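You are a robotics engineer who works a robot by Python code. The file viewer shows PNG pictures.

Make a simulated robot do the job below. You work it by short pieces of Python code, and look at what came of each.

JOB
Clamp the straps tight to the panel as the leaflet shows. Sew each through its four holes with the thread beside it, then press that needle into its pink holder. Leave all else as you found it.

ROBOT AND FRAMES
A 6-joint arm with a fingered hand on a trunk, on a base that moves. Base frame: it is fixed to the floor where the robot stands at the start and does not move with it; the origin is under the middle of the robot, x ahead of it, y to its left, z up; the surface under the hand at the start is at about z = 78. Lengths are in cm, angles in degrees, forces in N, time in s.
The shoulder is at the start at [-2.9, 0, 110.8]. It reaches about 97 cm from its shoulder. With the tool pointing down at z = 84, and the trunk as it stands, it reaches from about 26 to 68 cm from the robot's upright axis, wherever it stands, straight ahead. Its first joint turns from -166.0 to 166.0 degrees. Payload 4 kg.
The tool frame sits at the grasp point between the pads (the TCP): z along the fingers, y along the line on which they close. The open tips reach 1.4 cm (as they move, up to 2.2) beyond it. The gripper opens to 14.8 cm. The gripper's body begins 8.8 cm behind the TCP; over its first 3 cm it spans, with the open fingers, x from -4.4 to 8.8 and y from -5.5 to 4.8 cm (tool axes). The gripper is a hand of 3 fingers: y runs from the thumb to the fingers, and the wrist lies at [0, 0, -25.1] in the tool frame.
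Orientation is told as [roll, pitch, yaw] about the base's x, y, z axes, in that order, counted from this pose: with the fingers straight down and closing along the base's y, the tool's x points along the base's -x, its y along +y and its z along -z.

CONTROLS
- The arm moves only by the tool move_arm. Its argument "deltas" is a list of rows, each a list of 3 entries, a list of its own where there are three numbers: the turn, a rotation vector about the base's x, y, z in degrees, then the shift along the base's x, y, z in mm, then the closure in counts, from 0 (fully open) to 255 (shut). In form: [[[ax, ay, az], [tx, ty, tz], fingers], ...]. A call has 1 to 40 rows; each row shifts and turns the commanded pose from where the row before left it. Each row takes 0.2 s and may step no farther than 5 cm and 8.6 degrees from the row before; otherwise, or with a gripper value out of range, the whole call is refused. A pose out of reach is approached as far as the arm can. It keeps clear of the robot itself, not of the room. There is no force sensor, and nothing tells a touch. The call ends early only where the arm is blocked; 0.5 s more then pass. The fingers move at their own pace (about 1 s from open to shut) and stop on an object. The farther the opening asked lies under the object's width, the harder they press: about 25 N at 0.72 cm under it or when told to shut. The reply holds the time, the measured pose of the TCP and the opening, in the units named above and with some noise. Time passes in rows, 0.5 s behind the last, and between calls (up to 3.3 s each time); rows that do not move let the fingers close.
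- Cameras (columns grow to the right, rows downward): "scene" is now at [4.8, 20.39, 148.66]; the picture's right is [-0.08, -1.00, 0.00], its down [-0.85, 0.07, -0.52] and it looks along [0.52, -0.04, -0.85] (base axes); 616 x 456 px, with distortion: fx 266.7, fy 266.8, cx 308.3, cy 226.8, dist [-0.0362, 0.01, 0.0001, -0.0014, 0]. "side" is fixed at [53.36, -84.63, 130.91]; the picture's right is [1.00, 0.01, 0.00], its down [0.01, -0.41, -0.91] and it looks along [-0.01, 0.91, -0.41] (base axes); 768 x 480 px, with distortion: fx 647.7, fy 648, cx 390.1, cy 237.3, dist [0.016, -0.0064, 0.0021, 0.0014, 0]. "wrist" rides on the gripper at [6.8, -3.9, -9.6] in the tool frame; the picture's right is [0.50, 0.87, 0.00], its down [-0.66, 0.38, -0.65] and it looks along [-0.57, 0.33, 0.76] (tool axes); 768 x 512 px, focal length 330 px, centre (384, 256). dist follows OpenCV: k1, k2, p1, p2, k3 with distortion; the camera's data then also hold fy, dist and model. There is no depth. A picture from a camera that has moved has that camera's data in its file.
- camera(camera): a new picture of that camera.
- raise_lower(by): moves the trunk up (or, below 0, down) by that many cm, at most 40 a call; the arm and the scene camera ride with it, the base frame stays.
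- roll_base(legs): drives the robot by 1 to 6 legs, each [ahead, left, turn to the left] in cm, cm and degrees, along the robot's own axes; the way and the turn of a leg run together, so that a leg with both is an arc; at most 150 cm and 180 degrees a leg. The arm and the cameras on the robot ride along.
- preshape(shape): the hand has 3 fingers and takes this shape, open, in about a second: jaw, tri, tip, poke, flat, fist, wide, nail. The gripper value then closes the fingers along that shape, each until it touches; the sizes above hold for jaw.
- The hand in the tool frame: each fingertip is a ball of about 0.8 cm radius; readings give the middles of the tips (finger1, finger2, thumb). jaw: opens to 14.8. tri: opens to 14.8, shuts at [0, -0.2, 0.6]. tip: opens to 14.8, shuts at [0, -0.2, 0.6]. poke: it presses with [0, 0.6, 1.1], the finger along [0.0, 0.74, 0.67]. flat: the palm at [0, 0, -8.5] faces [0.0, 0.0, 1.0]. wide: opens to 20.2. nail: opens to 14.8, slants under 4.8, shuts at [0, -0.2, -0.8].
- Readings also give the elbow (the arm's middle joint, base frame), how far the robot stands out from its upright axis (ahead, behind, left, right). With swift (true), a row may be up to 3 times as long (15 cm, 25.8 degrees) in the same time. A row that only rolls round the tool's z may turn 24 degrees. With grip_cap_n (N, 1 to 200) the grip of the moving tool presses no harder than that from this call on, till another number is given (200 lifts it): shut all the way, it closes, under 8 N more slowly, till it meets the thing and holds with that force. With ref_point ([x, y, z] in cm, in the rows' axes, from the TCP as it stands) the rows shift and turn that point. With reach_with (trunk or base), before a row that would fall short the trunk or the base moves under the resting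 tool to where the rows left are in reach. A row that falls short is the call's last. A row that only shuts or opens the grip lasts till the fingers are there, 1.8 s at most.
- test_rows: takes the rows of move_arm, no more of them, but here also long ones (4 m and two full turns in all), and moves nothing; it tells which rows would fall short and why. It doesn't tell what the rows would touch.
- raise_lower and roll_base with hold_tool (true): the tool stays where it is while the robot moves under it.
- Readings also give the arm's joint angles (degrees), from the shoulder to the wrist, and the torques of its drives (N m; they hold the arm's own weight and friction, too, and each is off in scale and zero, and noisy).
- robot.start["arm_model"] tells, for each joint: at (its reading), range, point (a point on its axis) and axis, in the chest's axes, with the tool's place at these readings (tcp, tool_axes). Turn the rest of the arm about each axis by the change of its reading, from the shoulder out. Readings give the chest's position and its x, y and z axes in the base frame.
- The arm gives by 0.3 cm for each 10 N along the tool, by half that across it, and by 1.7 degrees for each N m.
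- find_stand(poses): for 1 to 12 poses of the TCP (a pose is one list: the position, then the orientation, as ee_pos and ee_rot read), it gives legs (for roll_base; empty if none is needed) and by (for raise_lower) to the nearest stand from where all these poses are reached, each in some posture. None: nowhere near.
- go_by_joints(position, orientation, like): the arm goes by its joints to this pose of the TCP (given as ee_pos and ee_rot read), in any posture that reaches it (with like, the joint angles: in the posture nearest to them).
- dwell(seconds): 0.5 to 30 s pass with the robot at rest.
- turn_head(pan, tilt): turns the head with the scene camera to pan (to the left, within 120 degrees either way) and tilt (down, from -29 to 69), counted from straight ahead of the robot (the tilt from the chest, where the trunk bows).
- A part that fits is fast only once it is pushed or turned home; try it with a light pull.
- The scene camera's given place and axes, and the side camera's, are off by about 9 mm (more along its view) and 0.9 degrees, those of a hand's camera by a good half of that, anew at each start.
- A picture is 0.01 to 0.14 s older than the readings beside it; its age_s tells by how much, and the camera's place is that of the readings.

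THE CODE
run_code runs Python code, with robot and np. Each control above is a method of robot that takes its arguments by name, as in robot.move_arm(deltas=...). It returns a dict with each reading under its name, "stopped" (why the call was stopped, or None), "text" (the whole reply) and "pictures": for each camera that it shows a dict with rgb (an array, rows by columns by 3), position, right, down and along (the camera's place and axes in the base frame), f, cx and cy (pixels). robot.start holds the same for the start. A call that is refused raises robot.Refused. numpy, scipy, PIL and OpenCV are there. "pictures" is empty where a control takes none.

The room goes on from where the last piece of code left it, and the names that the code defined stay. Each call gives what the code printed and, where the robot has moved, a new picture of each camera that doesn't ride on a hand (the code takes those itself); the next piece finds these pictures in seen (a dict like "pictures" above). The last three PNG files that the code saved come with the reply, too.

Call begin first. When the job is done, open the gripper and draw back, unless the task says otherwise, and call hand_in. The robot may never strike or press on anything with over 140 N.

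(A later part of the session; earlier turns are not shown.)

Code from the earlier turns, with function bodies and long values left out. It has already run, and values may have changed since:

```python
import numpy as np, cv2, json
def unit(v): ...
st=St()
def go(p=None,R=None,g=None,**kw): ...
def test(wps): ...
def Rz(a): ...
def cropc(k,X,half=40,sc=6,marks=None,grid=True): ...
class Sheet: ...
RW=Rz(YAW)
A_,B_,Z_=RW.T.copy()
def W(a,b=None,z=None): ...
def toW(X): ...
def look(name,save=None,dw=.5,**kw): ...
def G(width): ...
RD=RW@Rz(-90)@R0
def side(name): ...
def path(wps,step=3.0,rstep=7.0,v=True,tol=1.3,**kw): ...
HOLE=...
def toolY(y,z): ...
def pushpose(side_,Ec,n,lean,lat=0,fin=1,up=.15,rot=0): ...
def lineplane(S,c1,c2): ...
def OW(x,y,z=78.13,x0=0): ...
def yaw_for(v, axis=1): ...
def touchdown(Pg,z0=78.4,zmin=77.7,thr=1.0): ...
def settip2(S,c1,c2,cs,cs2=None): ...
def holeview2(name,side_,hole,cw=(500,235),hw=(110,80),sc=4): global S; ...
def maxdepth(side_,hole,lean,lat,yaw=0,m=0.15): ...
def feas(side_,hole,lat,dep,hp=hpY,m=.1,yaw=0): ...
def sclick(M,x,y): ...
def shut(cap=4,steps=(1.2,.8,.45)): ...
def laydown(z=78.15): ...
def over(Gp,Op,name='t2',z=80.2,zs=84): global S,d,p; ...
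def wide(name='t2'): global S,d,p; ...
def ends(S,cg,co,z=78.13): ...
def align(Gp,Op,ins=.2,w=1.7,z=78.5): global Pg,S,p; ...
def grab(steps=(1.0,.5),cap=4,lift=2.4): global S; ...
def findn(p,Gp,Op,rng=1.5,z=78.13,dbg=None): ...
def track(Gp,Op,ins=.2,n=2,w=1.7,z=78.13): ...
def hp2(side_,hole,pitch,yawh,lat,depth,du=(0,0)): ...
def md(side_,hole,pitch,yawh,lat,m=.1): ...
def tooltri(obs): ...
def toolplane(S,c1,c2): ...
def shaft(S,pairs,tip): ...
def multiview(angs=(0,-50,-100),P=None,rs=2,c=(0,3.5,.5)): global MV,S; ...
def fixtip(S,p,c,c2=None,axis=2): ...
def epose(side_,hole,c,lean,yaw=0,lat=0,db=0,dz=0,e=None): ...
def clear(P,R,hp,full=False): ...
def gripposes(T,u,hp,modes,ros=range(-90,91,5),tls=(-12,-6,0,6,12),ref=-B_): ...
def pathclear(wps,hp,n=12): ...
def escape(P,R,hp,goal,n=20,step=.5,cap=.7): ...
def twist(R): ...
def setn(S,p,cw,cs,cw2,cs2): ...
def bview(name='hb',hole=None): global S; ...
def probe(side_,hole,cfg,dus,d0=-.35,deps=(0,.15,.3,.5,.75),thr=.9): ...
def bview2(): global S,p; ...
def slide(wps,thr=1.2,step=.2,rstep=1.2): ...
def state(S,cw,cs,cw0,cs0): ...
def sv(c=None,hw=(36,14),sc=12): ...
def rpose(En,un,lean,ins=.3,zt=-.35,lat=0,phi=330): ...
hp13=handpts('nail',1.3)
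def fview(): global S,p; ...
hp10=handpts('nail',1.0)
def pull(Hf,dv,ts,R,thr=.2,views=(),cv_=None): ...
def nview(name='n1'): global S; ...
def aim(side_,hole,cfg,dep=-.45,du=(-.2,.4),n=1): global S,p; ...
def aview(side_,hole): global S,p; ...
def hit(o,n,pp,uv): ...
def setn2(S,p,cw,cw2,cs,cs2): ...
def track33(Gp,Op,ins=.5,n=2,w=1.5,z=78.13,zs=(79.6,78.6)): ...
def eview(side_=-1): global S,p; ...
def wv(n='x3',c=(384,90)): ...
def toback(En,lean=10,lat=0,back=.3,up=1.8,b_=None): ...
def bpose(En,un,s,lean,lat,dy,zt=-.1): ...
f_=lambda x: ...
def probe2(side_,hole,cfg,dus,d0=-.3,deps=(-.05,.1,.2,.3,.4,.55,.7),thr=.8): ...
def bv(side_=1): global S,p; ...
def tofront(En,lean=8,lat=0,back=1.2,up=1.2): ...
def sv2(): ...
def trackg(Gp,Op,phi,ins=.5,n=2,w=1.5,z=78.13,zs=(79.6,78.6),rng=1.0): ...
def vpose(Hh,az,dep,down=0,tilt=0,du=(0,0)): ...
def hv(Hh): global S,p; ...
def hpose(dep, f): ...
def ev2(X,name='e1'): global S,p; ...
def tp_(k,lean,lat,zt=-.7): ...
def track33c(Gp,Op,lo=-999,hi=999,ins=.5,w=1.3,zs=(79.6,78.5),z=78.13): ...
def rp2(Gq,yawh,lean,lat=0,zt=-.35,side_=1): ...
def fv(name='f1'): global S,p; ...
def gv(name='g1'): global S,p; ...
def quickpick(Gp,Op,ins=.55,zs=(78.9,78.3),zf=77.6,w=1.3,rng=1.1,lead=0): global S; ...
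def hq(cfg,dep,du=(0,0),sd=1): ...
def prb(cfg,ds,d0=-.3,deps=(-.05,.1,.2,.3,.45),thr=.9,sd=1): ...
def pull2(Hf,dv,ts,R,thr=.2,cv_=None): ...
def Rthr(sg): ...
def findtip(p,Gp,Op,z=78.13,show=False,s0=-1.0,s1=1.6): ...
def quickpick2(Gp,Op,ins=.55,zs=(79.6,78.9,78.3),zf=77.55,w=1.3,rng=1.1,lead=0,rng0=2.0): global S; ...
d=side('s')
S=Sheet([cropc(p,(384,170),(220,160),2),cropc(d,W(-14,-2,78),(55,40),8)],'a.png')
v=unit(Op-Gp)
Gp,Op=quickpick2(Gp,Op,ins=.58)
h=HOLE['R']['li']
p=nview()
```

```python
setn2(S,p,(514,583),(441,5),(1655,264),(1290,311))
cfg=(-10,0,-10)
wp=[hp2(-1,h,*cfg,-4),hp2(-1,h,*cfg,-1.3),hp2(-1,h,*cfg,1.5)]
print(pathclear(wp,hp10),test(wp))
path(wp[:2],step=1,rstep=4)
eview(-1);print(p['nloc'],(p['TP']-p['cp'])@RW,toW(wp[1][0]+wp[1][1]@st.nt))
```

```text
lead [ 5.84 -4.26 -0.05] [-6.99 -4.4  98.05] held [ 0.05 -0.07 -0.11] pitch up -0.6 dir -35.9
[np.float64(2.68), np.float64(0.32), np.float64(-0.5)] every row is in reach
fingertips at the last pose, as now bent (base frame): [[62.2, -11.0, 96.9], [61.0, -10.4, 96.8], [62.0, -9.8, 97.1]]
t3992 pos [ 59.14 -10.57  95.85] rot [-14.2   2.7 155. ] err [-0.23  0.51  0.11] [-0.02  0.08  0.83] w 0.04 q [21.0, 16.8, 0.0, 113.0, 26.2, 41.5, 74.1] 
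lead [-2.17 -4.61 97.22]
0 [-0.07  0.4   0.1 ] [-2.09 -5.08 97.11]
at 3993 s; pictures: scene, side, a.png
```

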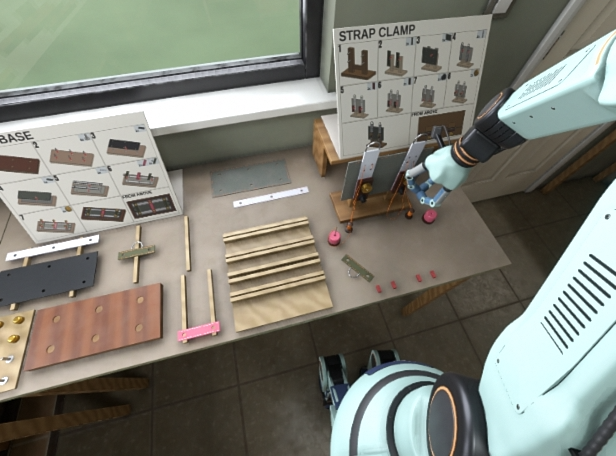

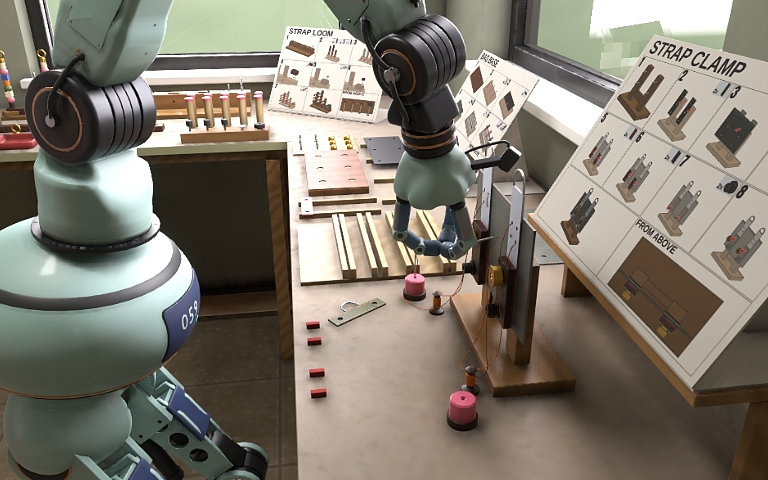

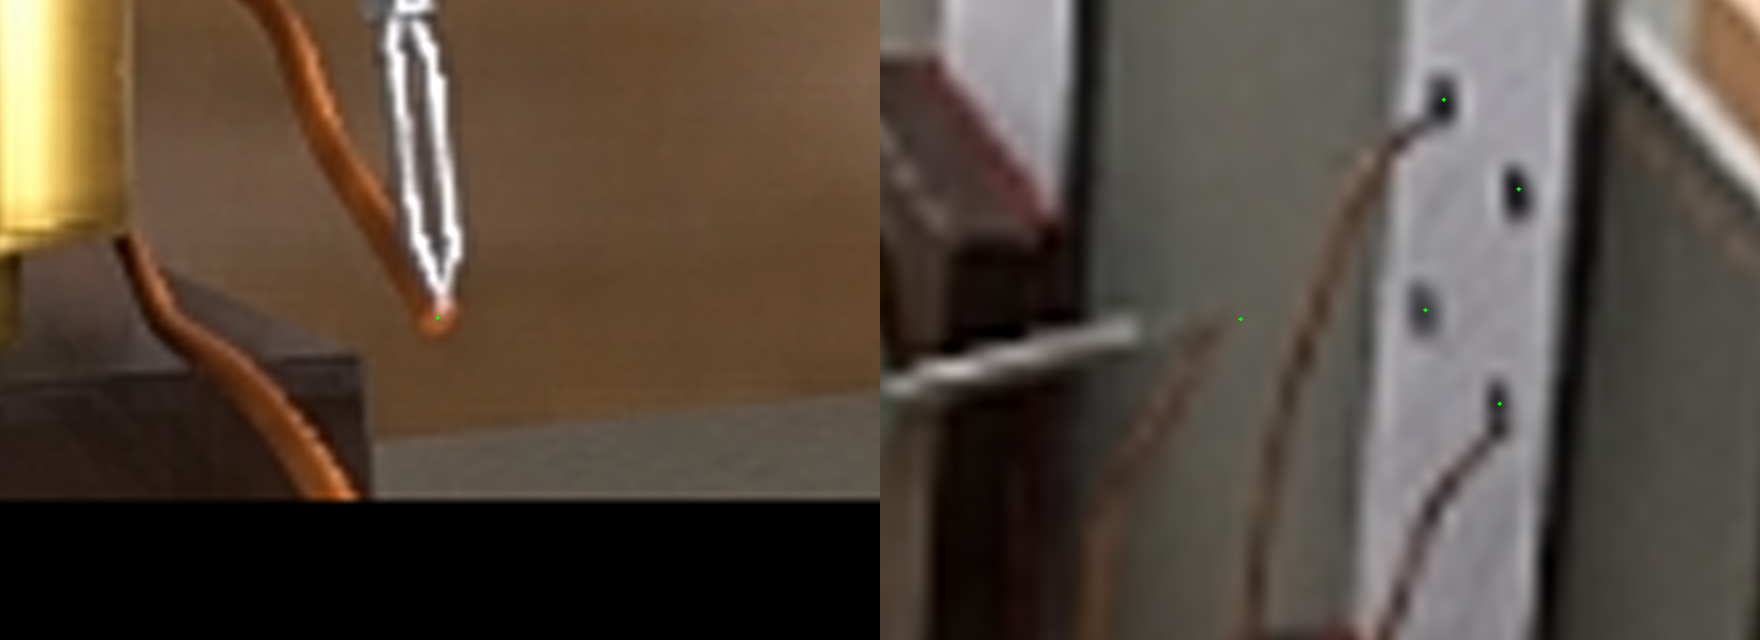

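```python
for c_ in [(-10,0,-10),(-7,0,-10),(-4,0,-10),(-4,0,0),(-7,0,0),(-4,0,10),(0,0,10),(0,0,0),(-7,0,10)]:
    print(c_,[round(clear(*hp2(-1,h,*c_,dep),hp10),2) for dep in (-.3,.5,1.5,2)],clear(*hp2(-1,h,*c_,1.5),hp10,True)[1:3])
```

```text
(-10, 0, -10) [np.float64(-0.31), np.float64(-0.5), np.float64(-0.33), np.float64(-0.09)] (array([  7.3,  -4.3, -10.8,   2. ]), array([ -0.85,  -0.45,  -6.84,  -6.44, 104.  , 106.75]))
(-7, 0, -10) [np.float64(-0.51), np.float64(-0.5), np.float64(-0.14), np.float64(0.19)] (array([  7.3,  -4.3, -10.8,   2. ]), array([ -0.85,  -0.45,  -6.84,  -6.44, 104.  , 106.75]))
(-4, 0, -10) [np.float64(-0.54), np.float64(-0.42), np.float64(0.16), np.float64(0.55)] (array([  7.3,  -4.3, -10.8,   2. ]), array([ -0.85,  -0.45,  -6.84,  -6.44, 104.  , 106.75]))
(-4, 0, 0) [np.float64(-0.72), np.float64(-0.58), np.float64(0.04), np.float64(0.45)] (array([  7.3,  -4.3, -10.8,   2. ]), array([ -0.85,  -0.45,  -6.17,  -5.77, 104.  , 106.9 ]))
(-7, 0, 0) [np.float64(-0.66), np.float64(-0.65), np.float64(-0.28), np.float64(0.07)] (array([  7.3,  -4.3, -10.8,   2. ]), array([ -0.85,  -0.45,  -6.17,  -5.77, 104.  , 106.9 ]))
(-4, 0, 10) [np.float64(-0.22), np.float64(-0.11), np.float64(0.39), np.float64(0.75)] (array([  7.3,  -4.3, -10.8,   2. ]), array([ -0.85,  -0.45,  -5.5 ,  -5.1 , 104.  , 106.75]))
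(0, 0, 10) [np.float64(-0.17), np.float64(0.17), np.float64(0.86), np.float64(0.82)] (array([  7.3,  -4.3, -10.8,   2. ]), array([ -0.85,  -0.45,  -5.5 ,  -5.1 , 104.  , 106.75]))
(0, 0, 0) [np.float64(-0.64), np.float64(-0.22), np.float64(0.58), np.float64(0.48)] (array([  7.3,  -4.3, -10.8,   2. ]), array([ -0.85,  -0.45,  -6.17,  -5.77, 104.  , 106.9 ]))
(-7, 0, 10) [np.float64(-0.18), np.float64(-0.17), np.float64(0.13), np.float64(0.43)] (array([  7.3,  -4.3, -10.8,   2. ]), array([ -0.85,  -0.45,  -5.5 ,  -5.1 , 104.  , 106.75]))
at 3993 s; pictures: none, as the robot has not moved
```

```python
for c_ in [(-4,0,18),(0,0,18),(3,0,18),(0,0,24),(-4,0,24),(-4,0,-22),(0,0,-22),(-8,0,-25)]:
    print(c_,[float(round(clear(*hp2(-1,h,*c_,dep),hp10),2)) for dep in (-1.3,-.3,.5,1.5,2)],clear(*hp2(-1,h,*c_,1.5),hp10,True)[1:3])
for lat in (0,10,18):
  print(lat,[float(round(clear(*epose(-1,h,c,ln,-114,lat),hp10),2)) for c,ln in [(4.3,4),(3.5,10),(3,13),(2.55,16),(2.25,18.5)]])
```

```text
(-4, 0, 18) [0.69, 0.58, 0.66, 1.05, 1.34] (array([  7.3,  -4.3, -10.8,   2. ]), array([ -0.85,  -0.45,  -4.96,  -4.56, 104.  , 106.32]))
(0, 0, 18) [0.58, 0.61, 0.86, 1.41, 1.37] (array([  7.3,  -4.3, -10.8,   2. ]), array([ -0.85,  -0.45,  -4.96,  -4.56, 104.  , 106.32]))
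(3, 0, 18) [0.59, 0.74, 1.1, 1.4, 0.97] (array([  3.6,   0. , -10. ,   1.3]), array([ -0.85,  -0.45,  -5.2 ,  -4.8 , 104.  , 106.56]))
(0, 0, 24) [1.32, 1.34, 1.54, 1.95, 1.45] (array([ 0.  , -5.46, -4.02,  0.92]), array([ -0.52,  -0.2 , -11.5 ,  11.5 ,  84.  , 101.  ]))
(-4, 0, 24) [1.4, 1.32, 1.38, 1.7, 1.57] (array([  7.3,  -4.3, -10.8,   2. ]), array([ -0.85,  -0.45,  -4.77,  -4.37, 104.  , 106.02]))
(-4, 0, -22) [0.65, 0.54, 0.63, 1.03, 1.32] (array([  7.3,  -4.3, -10.8,   2. ]), array([ -0.85,  -0.45,  -7.57,  -7.17, 104.  , 106.02]))
(0, 0, -22) [0.55, 0.58, 0.83, 1.3, 0.82] (array([  1.8 ,  -3.12, -10.  ,   1.3 ]), array([ -0.85,  -0.45,  -7.14,  -6.74, 104.  , 106.56]))
(-8, 0, -25) [1.21, 0.94, 0.94, 1.12, 1.32] (array([  7.3,  -4.3, -10.8,   2. ]), array([ -0.85,  -0.45,  -7.57,  -7.17, 104.  , 106.02]))
0 [0.39, 0.69, 0.5, 0.19, -0.01]
10 [0.67, 0.45, 0.23, 0.04, -0.11]
18 [0.52, 0.16, -0.11, -0.32, -0.42]
at 3993 s; pictures: none, as the robot has not moved
```

```python
cfg=(-2,0,18);off=p['TP']-p['cp']
wp=[hp2(-1,h,-10,0,-10,-3),hq(cfg,-3,sd=-1),hq(cfg,-.5,sd=-1)]
print(pathclear(wp,hp10),test(wp))
path(wp,step=.7,rstep=3)
p=look('x2',v=False);off=p['TP']-p['cp'];go(*hq(cfg,-.45,sd=-1),v=False)
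eview(-1);print(p['nloc'],(p['TP']-p['cp'])@RW,toW(np.add(*(lambda q:(q[0],q[1]@st.nt))(hp2(-1,h,*cfg,-.45)))))
```

```text
[np.float64(0.32), np.float64(0.95), np.float64(0.2)] every row is in reach
fingertips at the last pose, as now bent (base frame): [[60.3, -11.4, 97.9], [59.0, -10.8, 97.6], [60.1, -10.2, 97.5]]
t3997 pos [ 59.82 -10.95  97.  ] rot [ 13.2  12.1 155.3] err [-0.34  0.46  0.07] [0.25 0.34 0.4 ] w 0.04 q [4.7, 15.1, 0.0, 113.9, -26.2, 38.7, 131.4] 
lead [-1.23 -5.05 97.33]
0 [-0.11  0.3  -0.02] [-1.27 -5.08 97.39]
at 3998 s; pictures: scene, side, a.png
```

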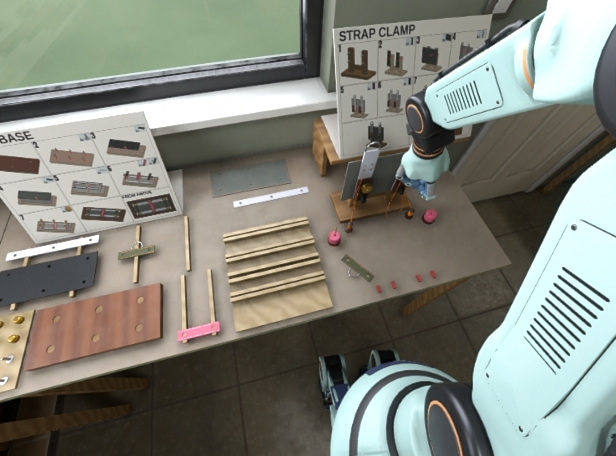

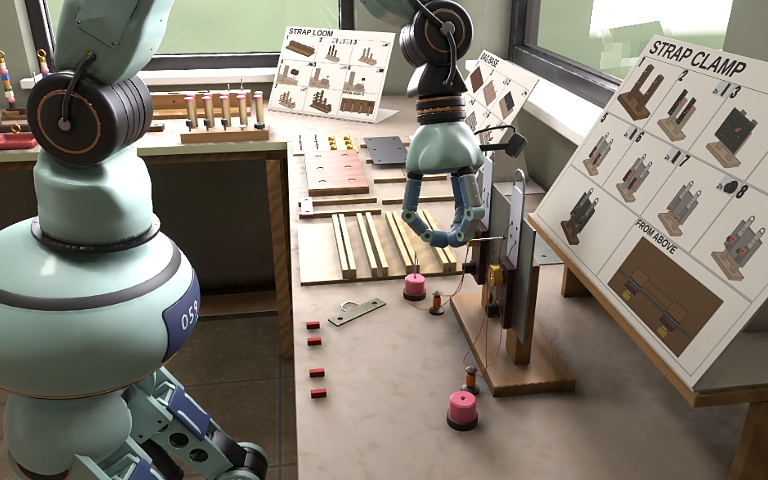

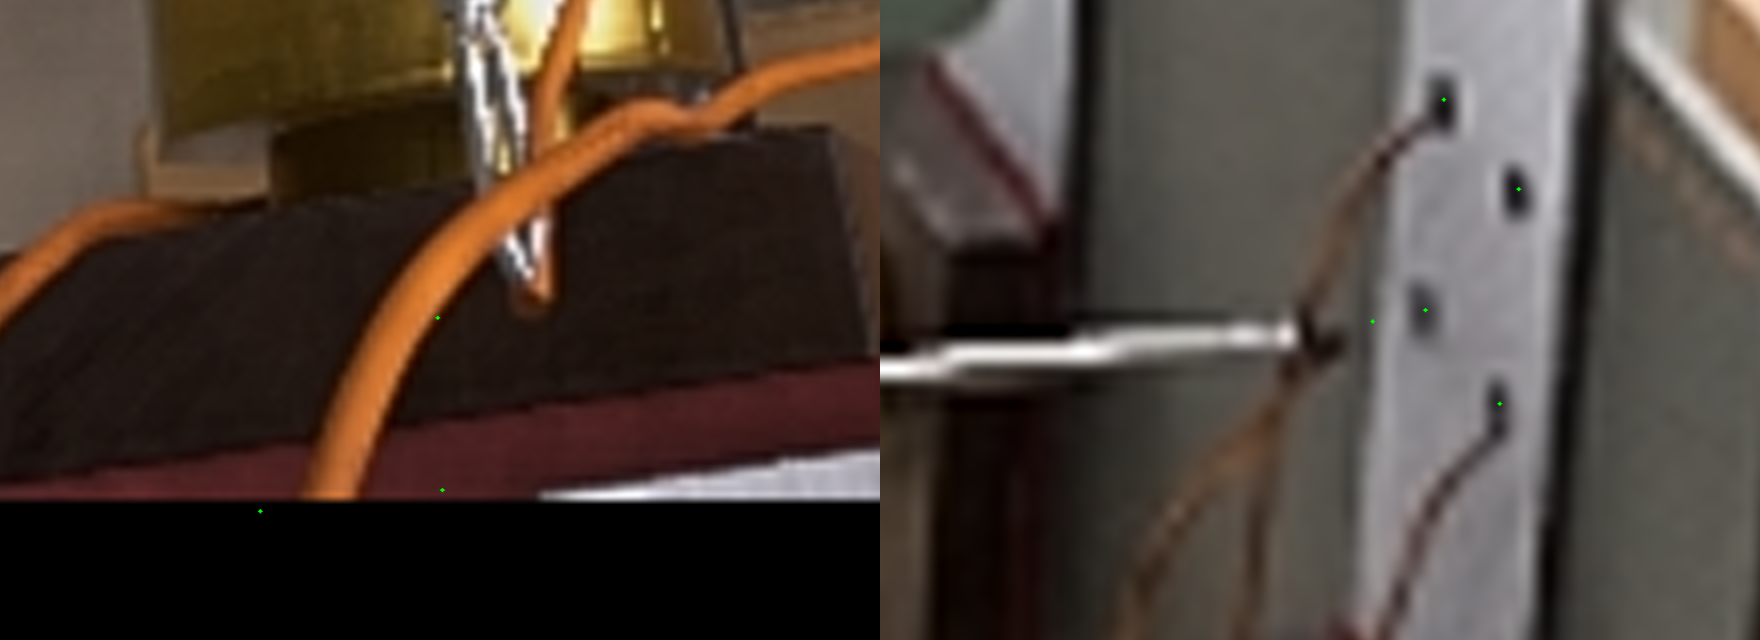

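```python
p=nview()
```

```text
loc n 0 corr [0. 0. 0. 0. 0. 0.] tool W [-8.45 -5.14 97.01] vs cmd [-0.11  0.3  -0.02] [0.1  0.19 0.26]
at 3999 s; pictures: scene, side, a.png
```

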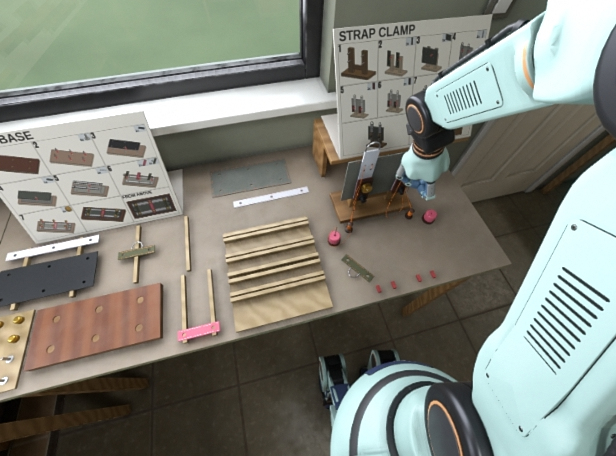

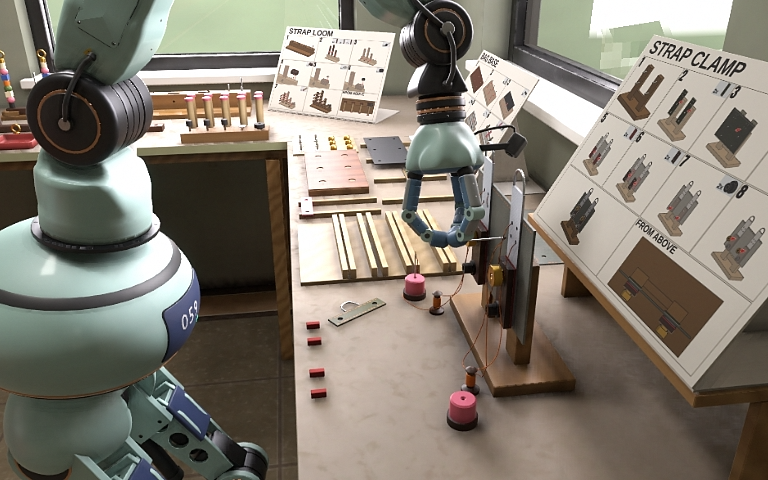

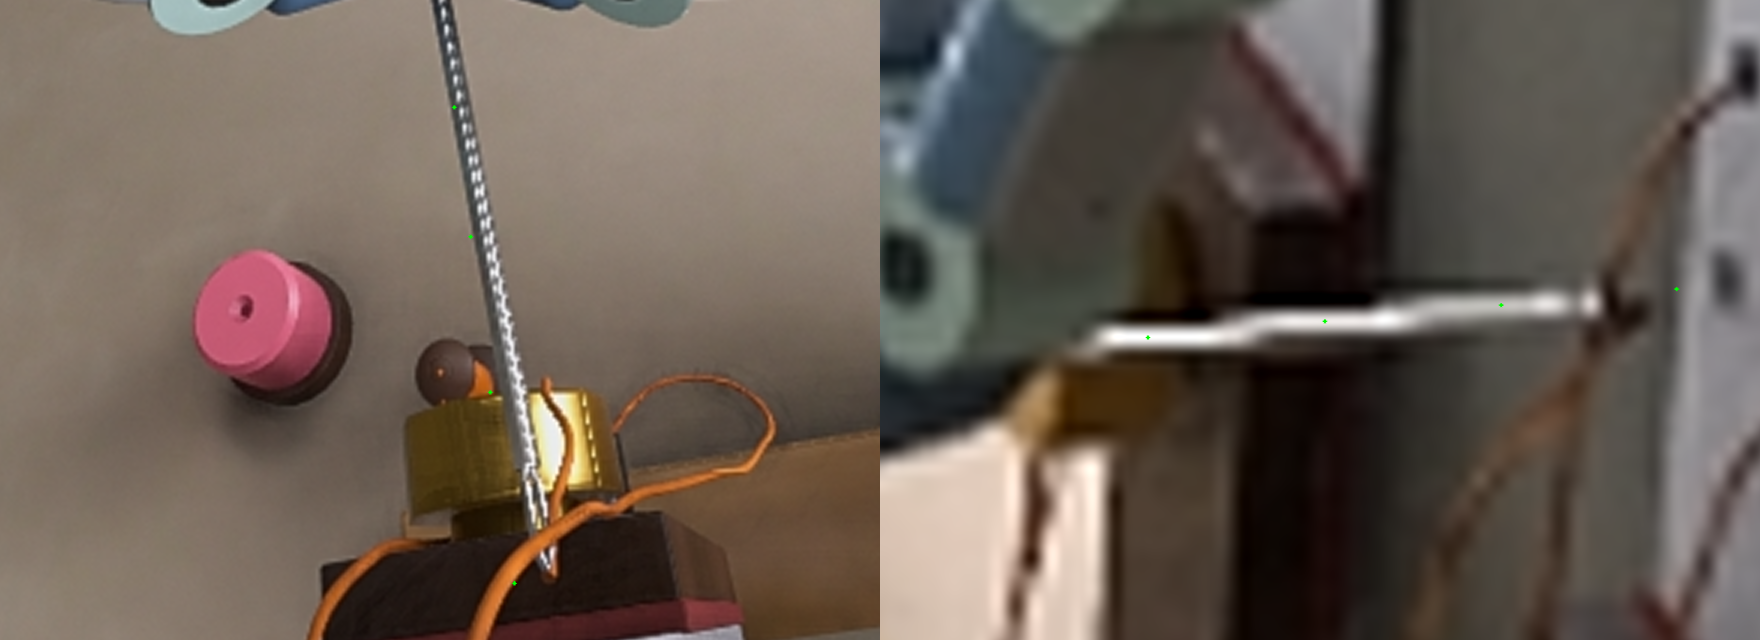

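```python
setn2(S,p,(549,573),(443,5),(1645,297),(1110,340))
off=p['TP']-p['cp'];go(*hq(cfg,-.35,sd=-1),step=.3,rstep=1.5,v=False)
p=look('x2',v=False);off=p['TP']-p['cp'];go(*hq(cfg,-.3,sd=-1),v=False)
eview(-1);print(p['nloc'],(p['TP']-p['cp'])@RW,toW(np.add(*(lambda q:(q[0],q[1]@st.nt))(hp2(-1,h,*cfg,-.3)))))
```

```text
lead [ 5.63 -4.48  0.04] [-1.27 -4.79 97.16] held [ 0.05 -0.   -0.16] pitch up -1.6 dir -38.8
lead [-1.1  -4.98 97.38]
0 [-0.13  0.33 -0.01] [-1.12 -5.08 97.39]
at 4001 s; pictures: scene, side, a.png
```

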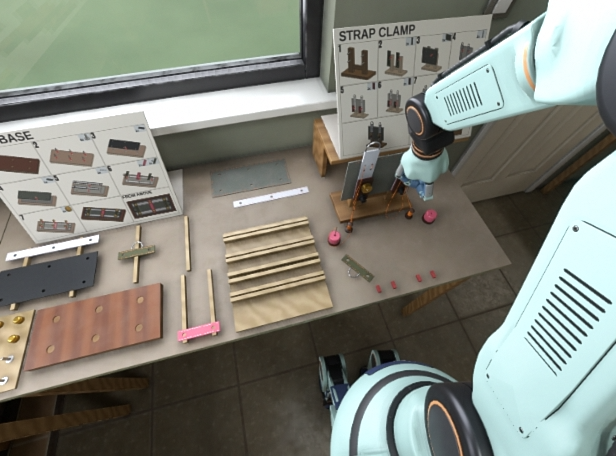

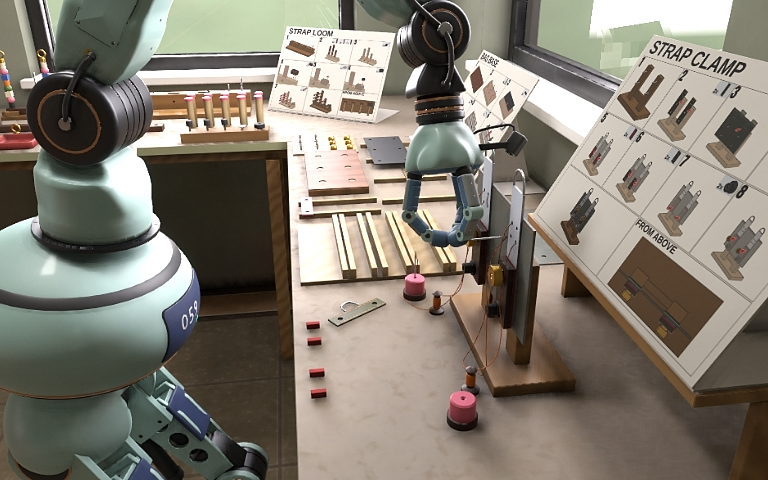

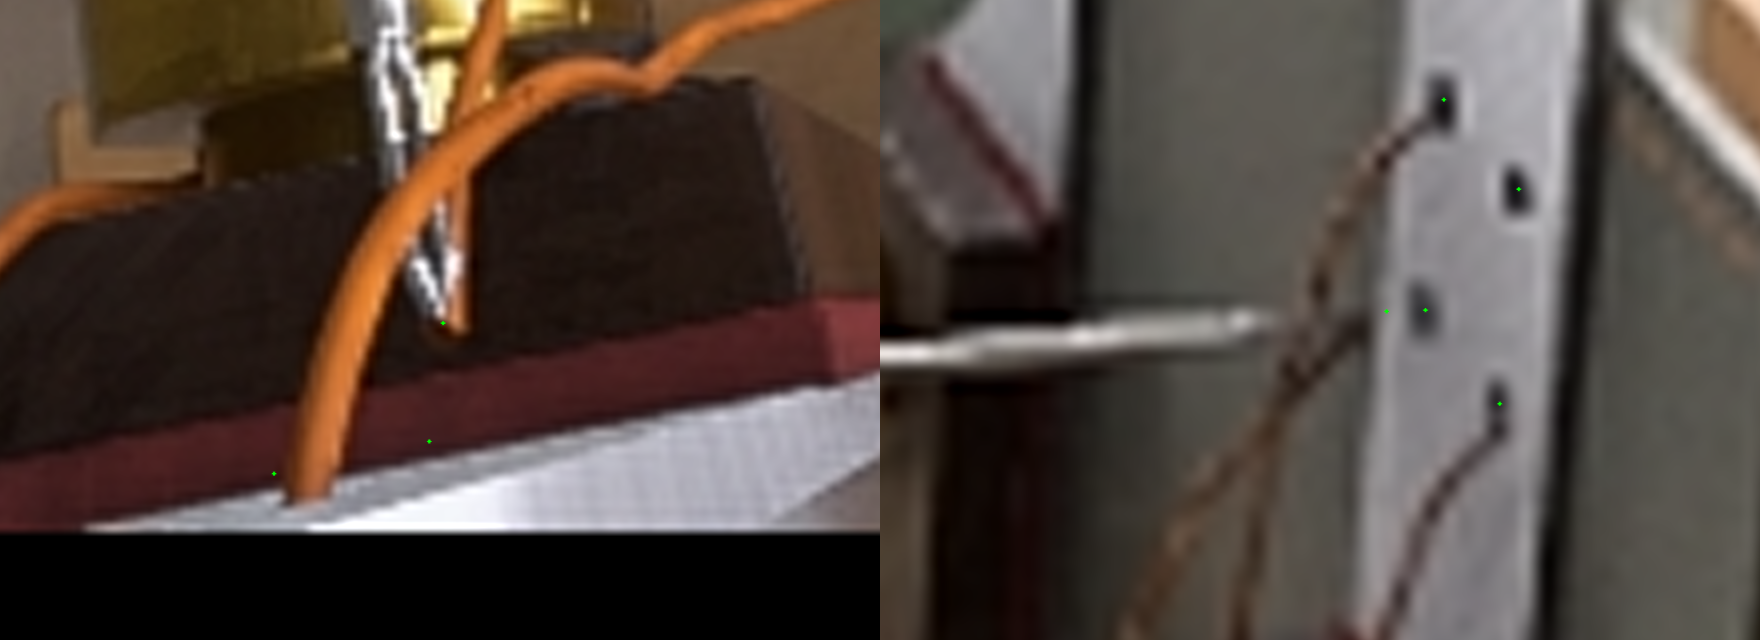

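```python
du=prb(cfg,[(-.05,0),(-.15,0),(.05,.0),(-.05,.1),(-.05,-.1)],d0=-.3,deps=(0,.15,.3,.45,.6,.75),thr=.8,sd=-1)
eview(-1)
```

```text
du [-0.05  0.  ] depth 0.15 F [0.3, 1.9] [-0.29  0.13 -0.05 -1.7  -0.01 -0.48 -0.06]
du [-0.15  0.  ] depth 0.15 F [0.1, 1.6] [-0.57 -0.45 -0.13 -0.79 -0.11 -0.39  0.09]
du [0.05 0.  ] depth 0.15 F [0.3, 2.7] [-0.15 -0.73  0.1  -1.62  0.   -0.67  0.  ]
du [-0.05  0.1 ] depth 0.15 F [0.0, 2.8] [-0.06 -0.59 -0.03 -2.07  0.02 -0.7  -0.05]
du [-0.05 -0.1 ] depth 0.15 F [0.3, 2.3] [-0.02 -0.55  0.01 -1.23 -0.05 -0.57 -0.  ]
lead [-1.05 -5.16 97.27]
at 4020 s; pictures: scene, side, a.png
```

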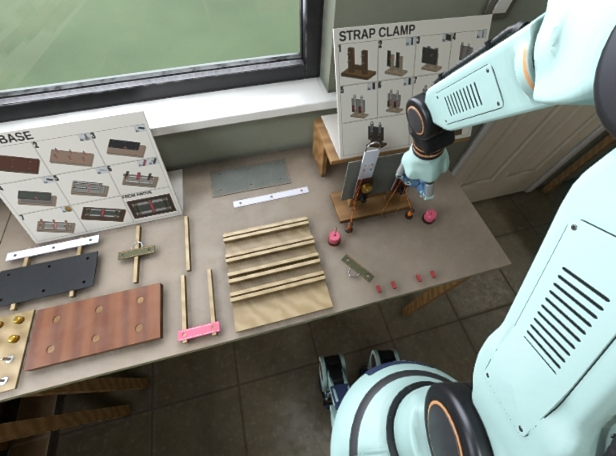

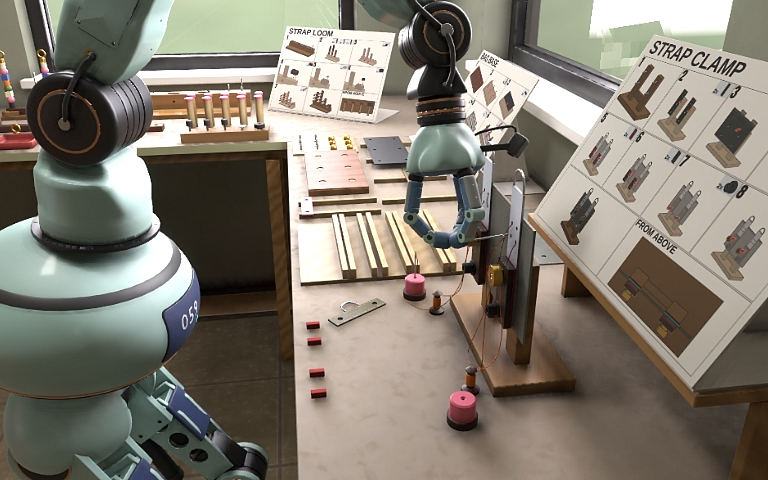

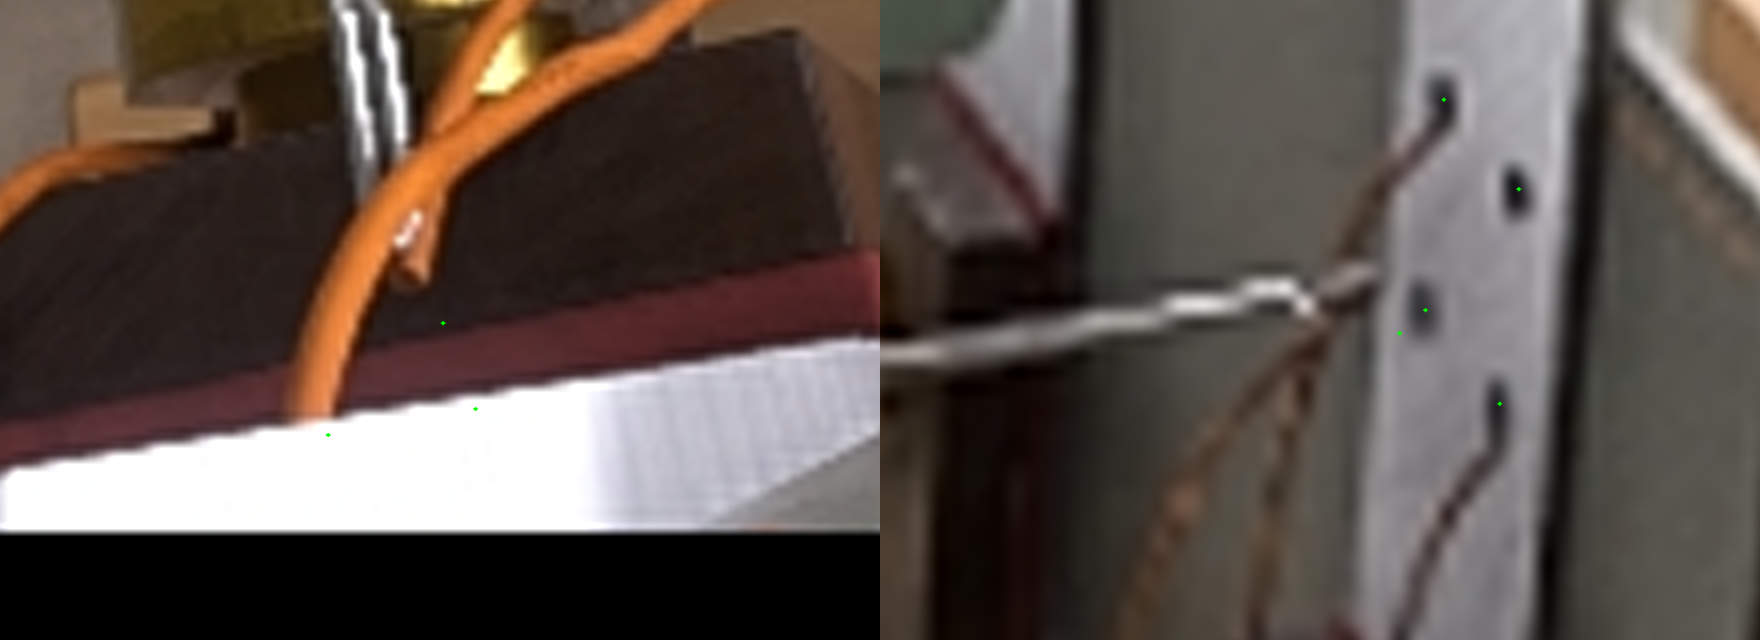

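```python
go(*hq(cfg,-.8,(0,-.3),sd=-1),step=.3,v=False);p=nview();print(st.last['fingertips'])
```

```text
loc n 0 corr [0. 0. 0. 0. 0. 0.] tool W [-8.71 -5.22 96.66] vs cmd [-0.06  0.15 -0.03] [-0.01  0.18  0.31]
[[0.6, 0.34, -0.79], [-0.75, 0.31, -0.85], [-0.01, -0.59, -0.86]]
at 4021 s; pictures: scene, side, a.png
```

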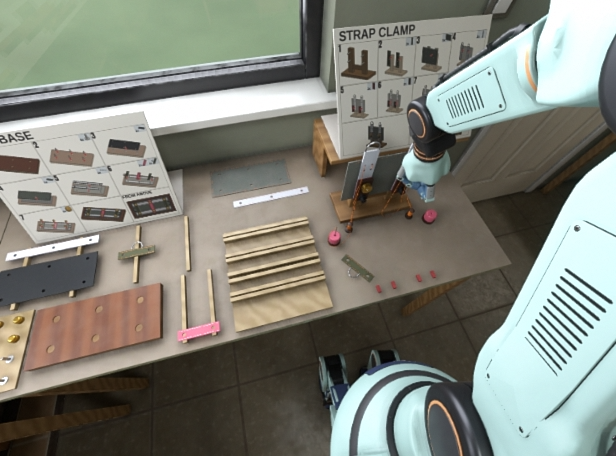

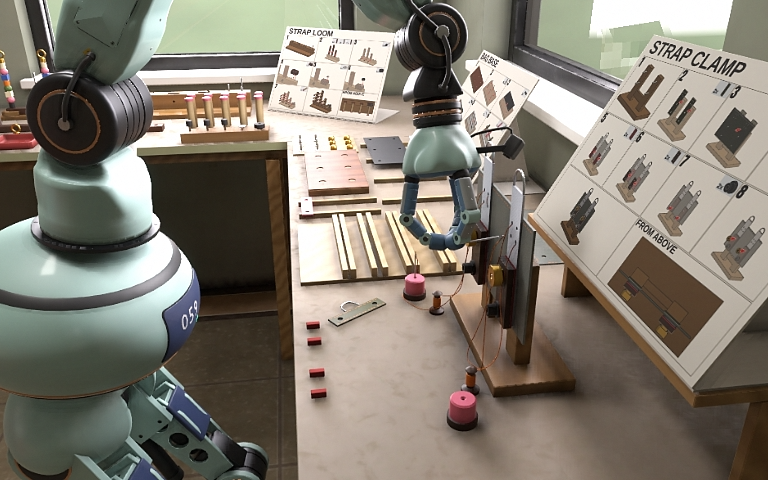

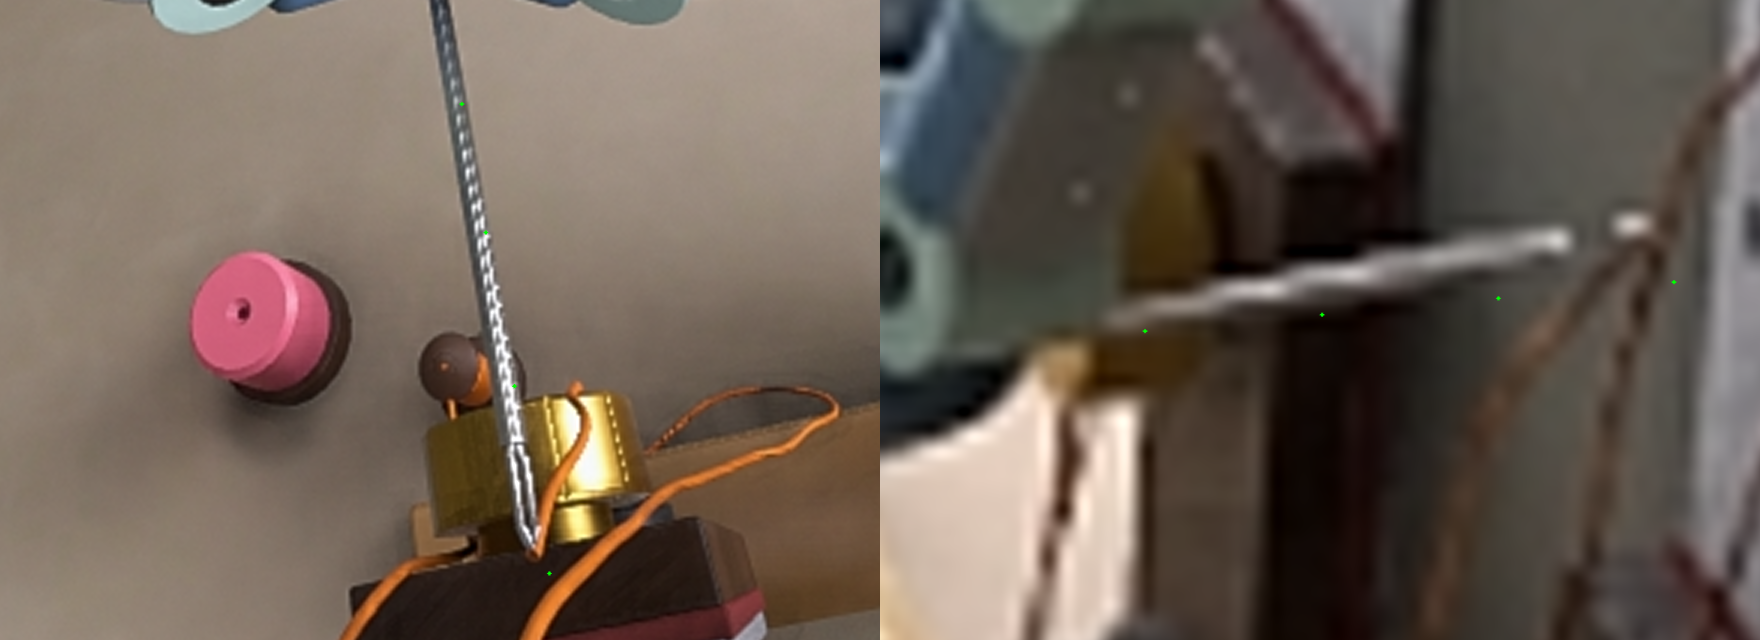

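```python
setn2(S,p,(535,556),(442,5),(1657,221),(1120,317))
cfg=(-2,0,18);print([float(round(clear(*hp2(-1,h,*cfg,dep),hp10),2)) for dep in (-1.3,-.3,.5,1.5,2)])
off=p['TP']-p['cp'];go(*hq(cfg,-.8,sd=-1),step=.3,rstep=1.5,v=False);go(*hq(cfg,-.35,sd=-1),step=.3,rstep=1.5,v=False)
p=look('x2',v=False);off=p['TP']-p['cp'];go(*hq(cfg,-.2,sd=-1),v=False)
eview(-1);print(p['nloc'],(p['TP']-p['cp'])@RW,toW(np.add(*(lambda q:(q[0],q[1]@st.nt))(hp2(-1,h,*cfg,-.2)))))
```

```text
lead [ 5.65 -4.32 -0.48] [-1.64 -5.13 97.58] held [-0.01  0.02 -0.05] pitch up 3.4 dir -37.5
[0.03, 0.23, 0.66, 1.36, 0.93]
lead [-0.98 -5.   97.36]
0 [-0.02  0.28 -0.03] [-1.02 -5.08 97.4 ]
at 4025 s; pictures: scene, side, a.png
```

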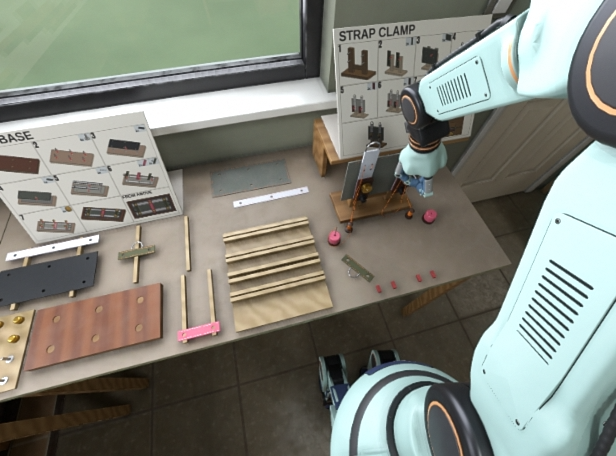

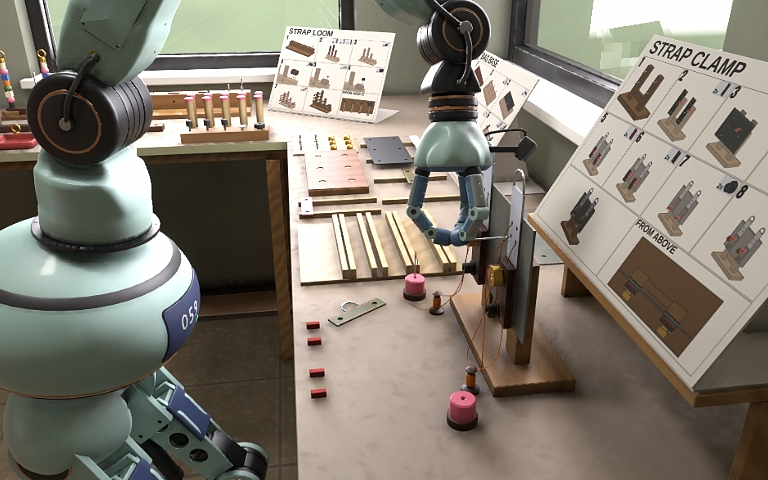

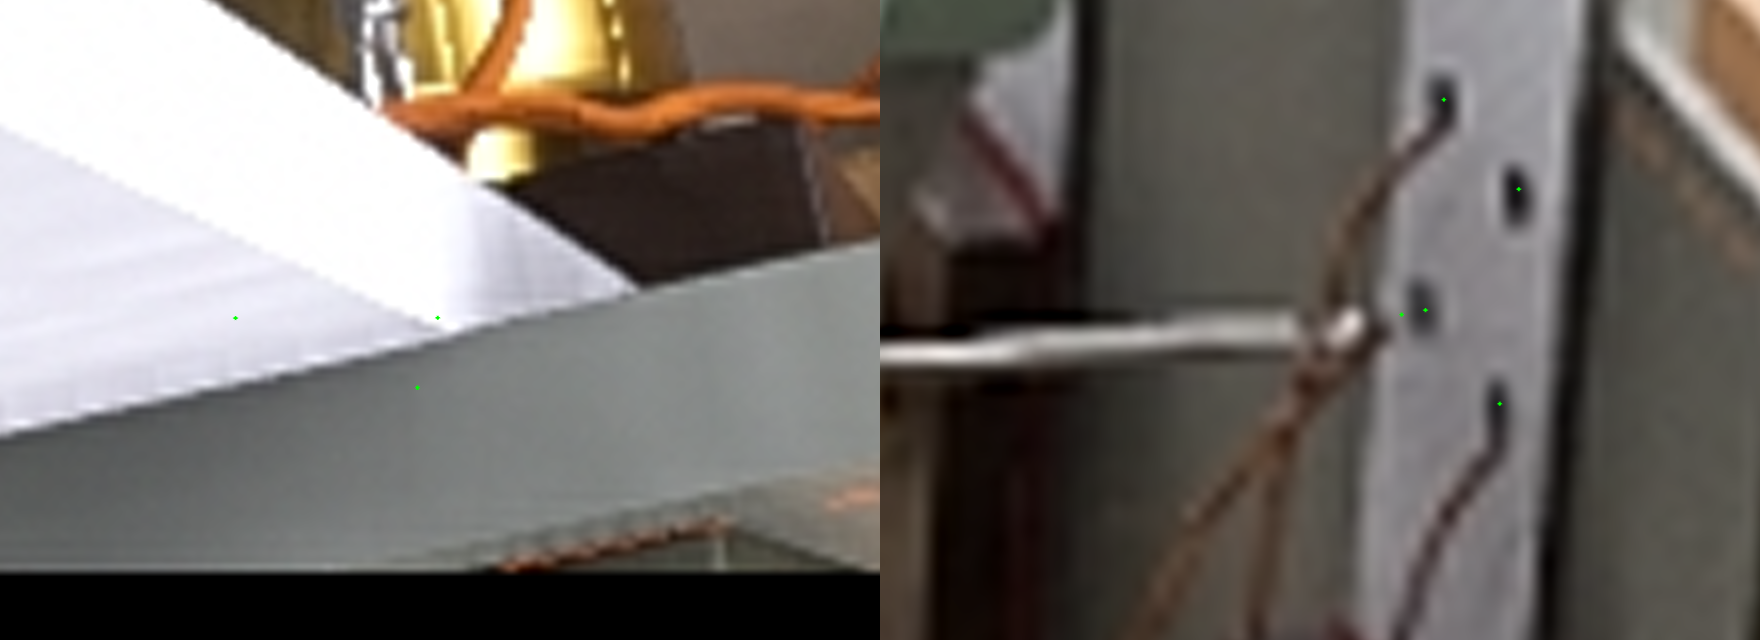

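```python
cfg=(-8,0,18);print([float(round(clear(*hp2(-1,h,*cfg,dep),hp10),2)) for dep in (-1.3,-.3,.5,1.5,2)])
go(*hq(cfg,-.3,(-.18,.08),sd=-1),step=.3,rstep=1.5,v=False)
p=look('x2',v=False);print((p['TP']-p['cp'])@RW)
eview(-1);print(p['nloc'],(p['TP']-p['cp'])@RW,toW(np.add(*(lambda q:(q[0],q[1]@st.nt))(hp2(-1,h,*cfg,-.3)))))
```

```text
[0.12, 0.06, 0.22, 0.74, 1.09]
[-0.08  0.29 -0.05]
lead [-1.13 -5.17 97.32]
0 [-0.08  0.29 -0.05] [-1.11 -5.08 97.31]
at 4027 s; pictures: scene, side, a.png
```

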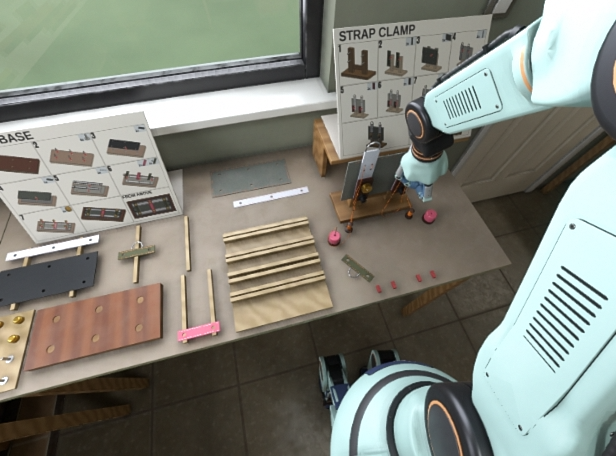

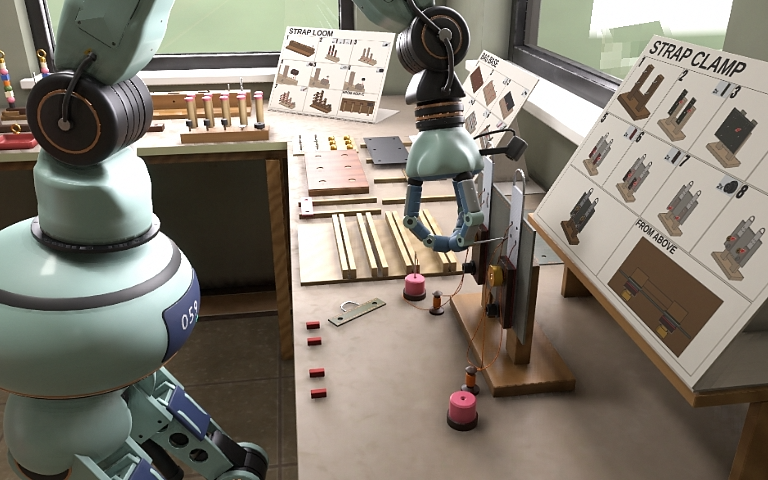

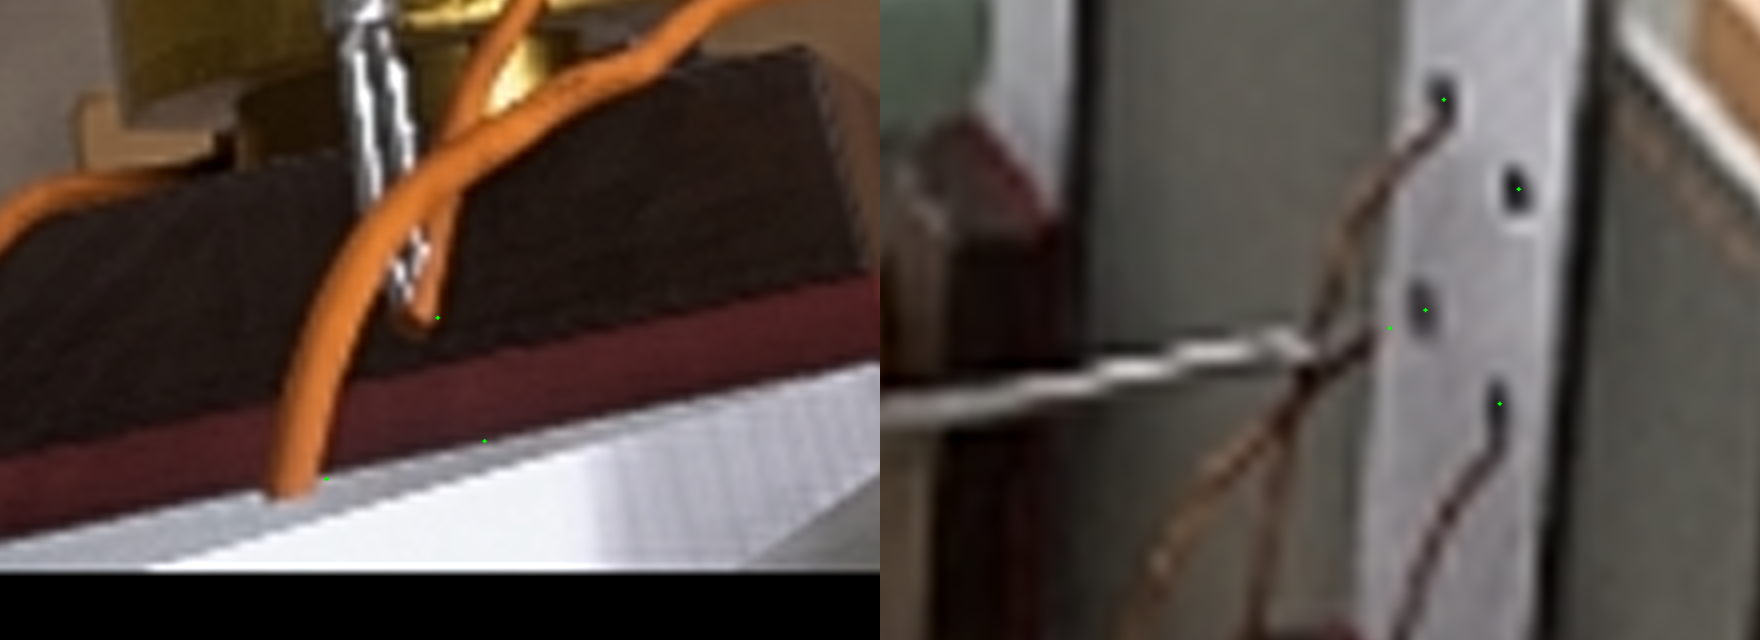

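```python
cfg=(-6,0,18)
du=prb(cfg,[(-.14,.15)],d0=-.3,deps=(-.05,.05,.15,.25,.35,.5,.65),thr=.7,sd=-1)
eview(-1)
```

```text
du [-0.14  0.15] depth 0.65 F [0.3, 0.3, 0.1, 0.2, 0.3, 0.3, 0.2] [ 0.06  0.29 -0.34 -0.66  0.04  0.04 -0.03]
lead [-0.14 -5.29 97.5 ]
at 4034 s; pictures: scene, side, a.png
```

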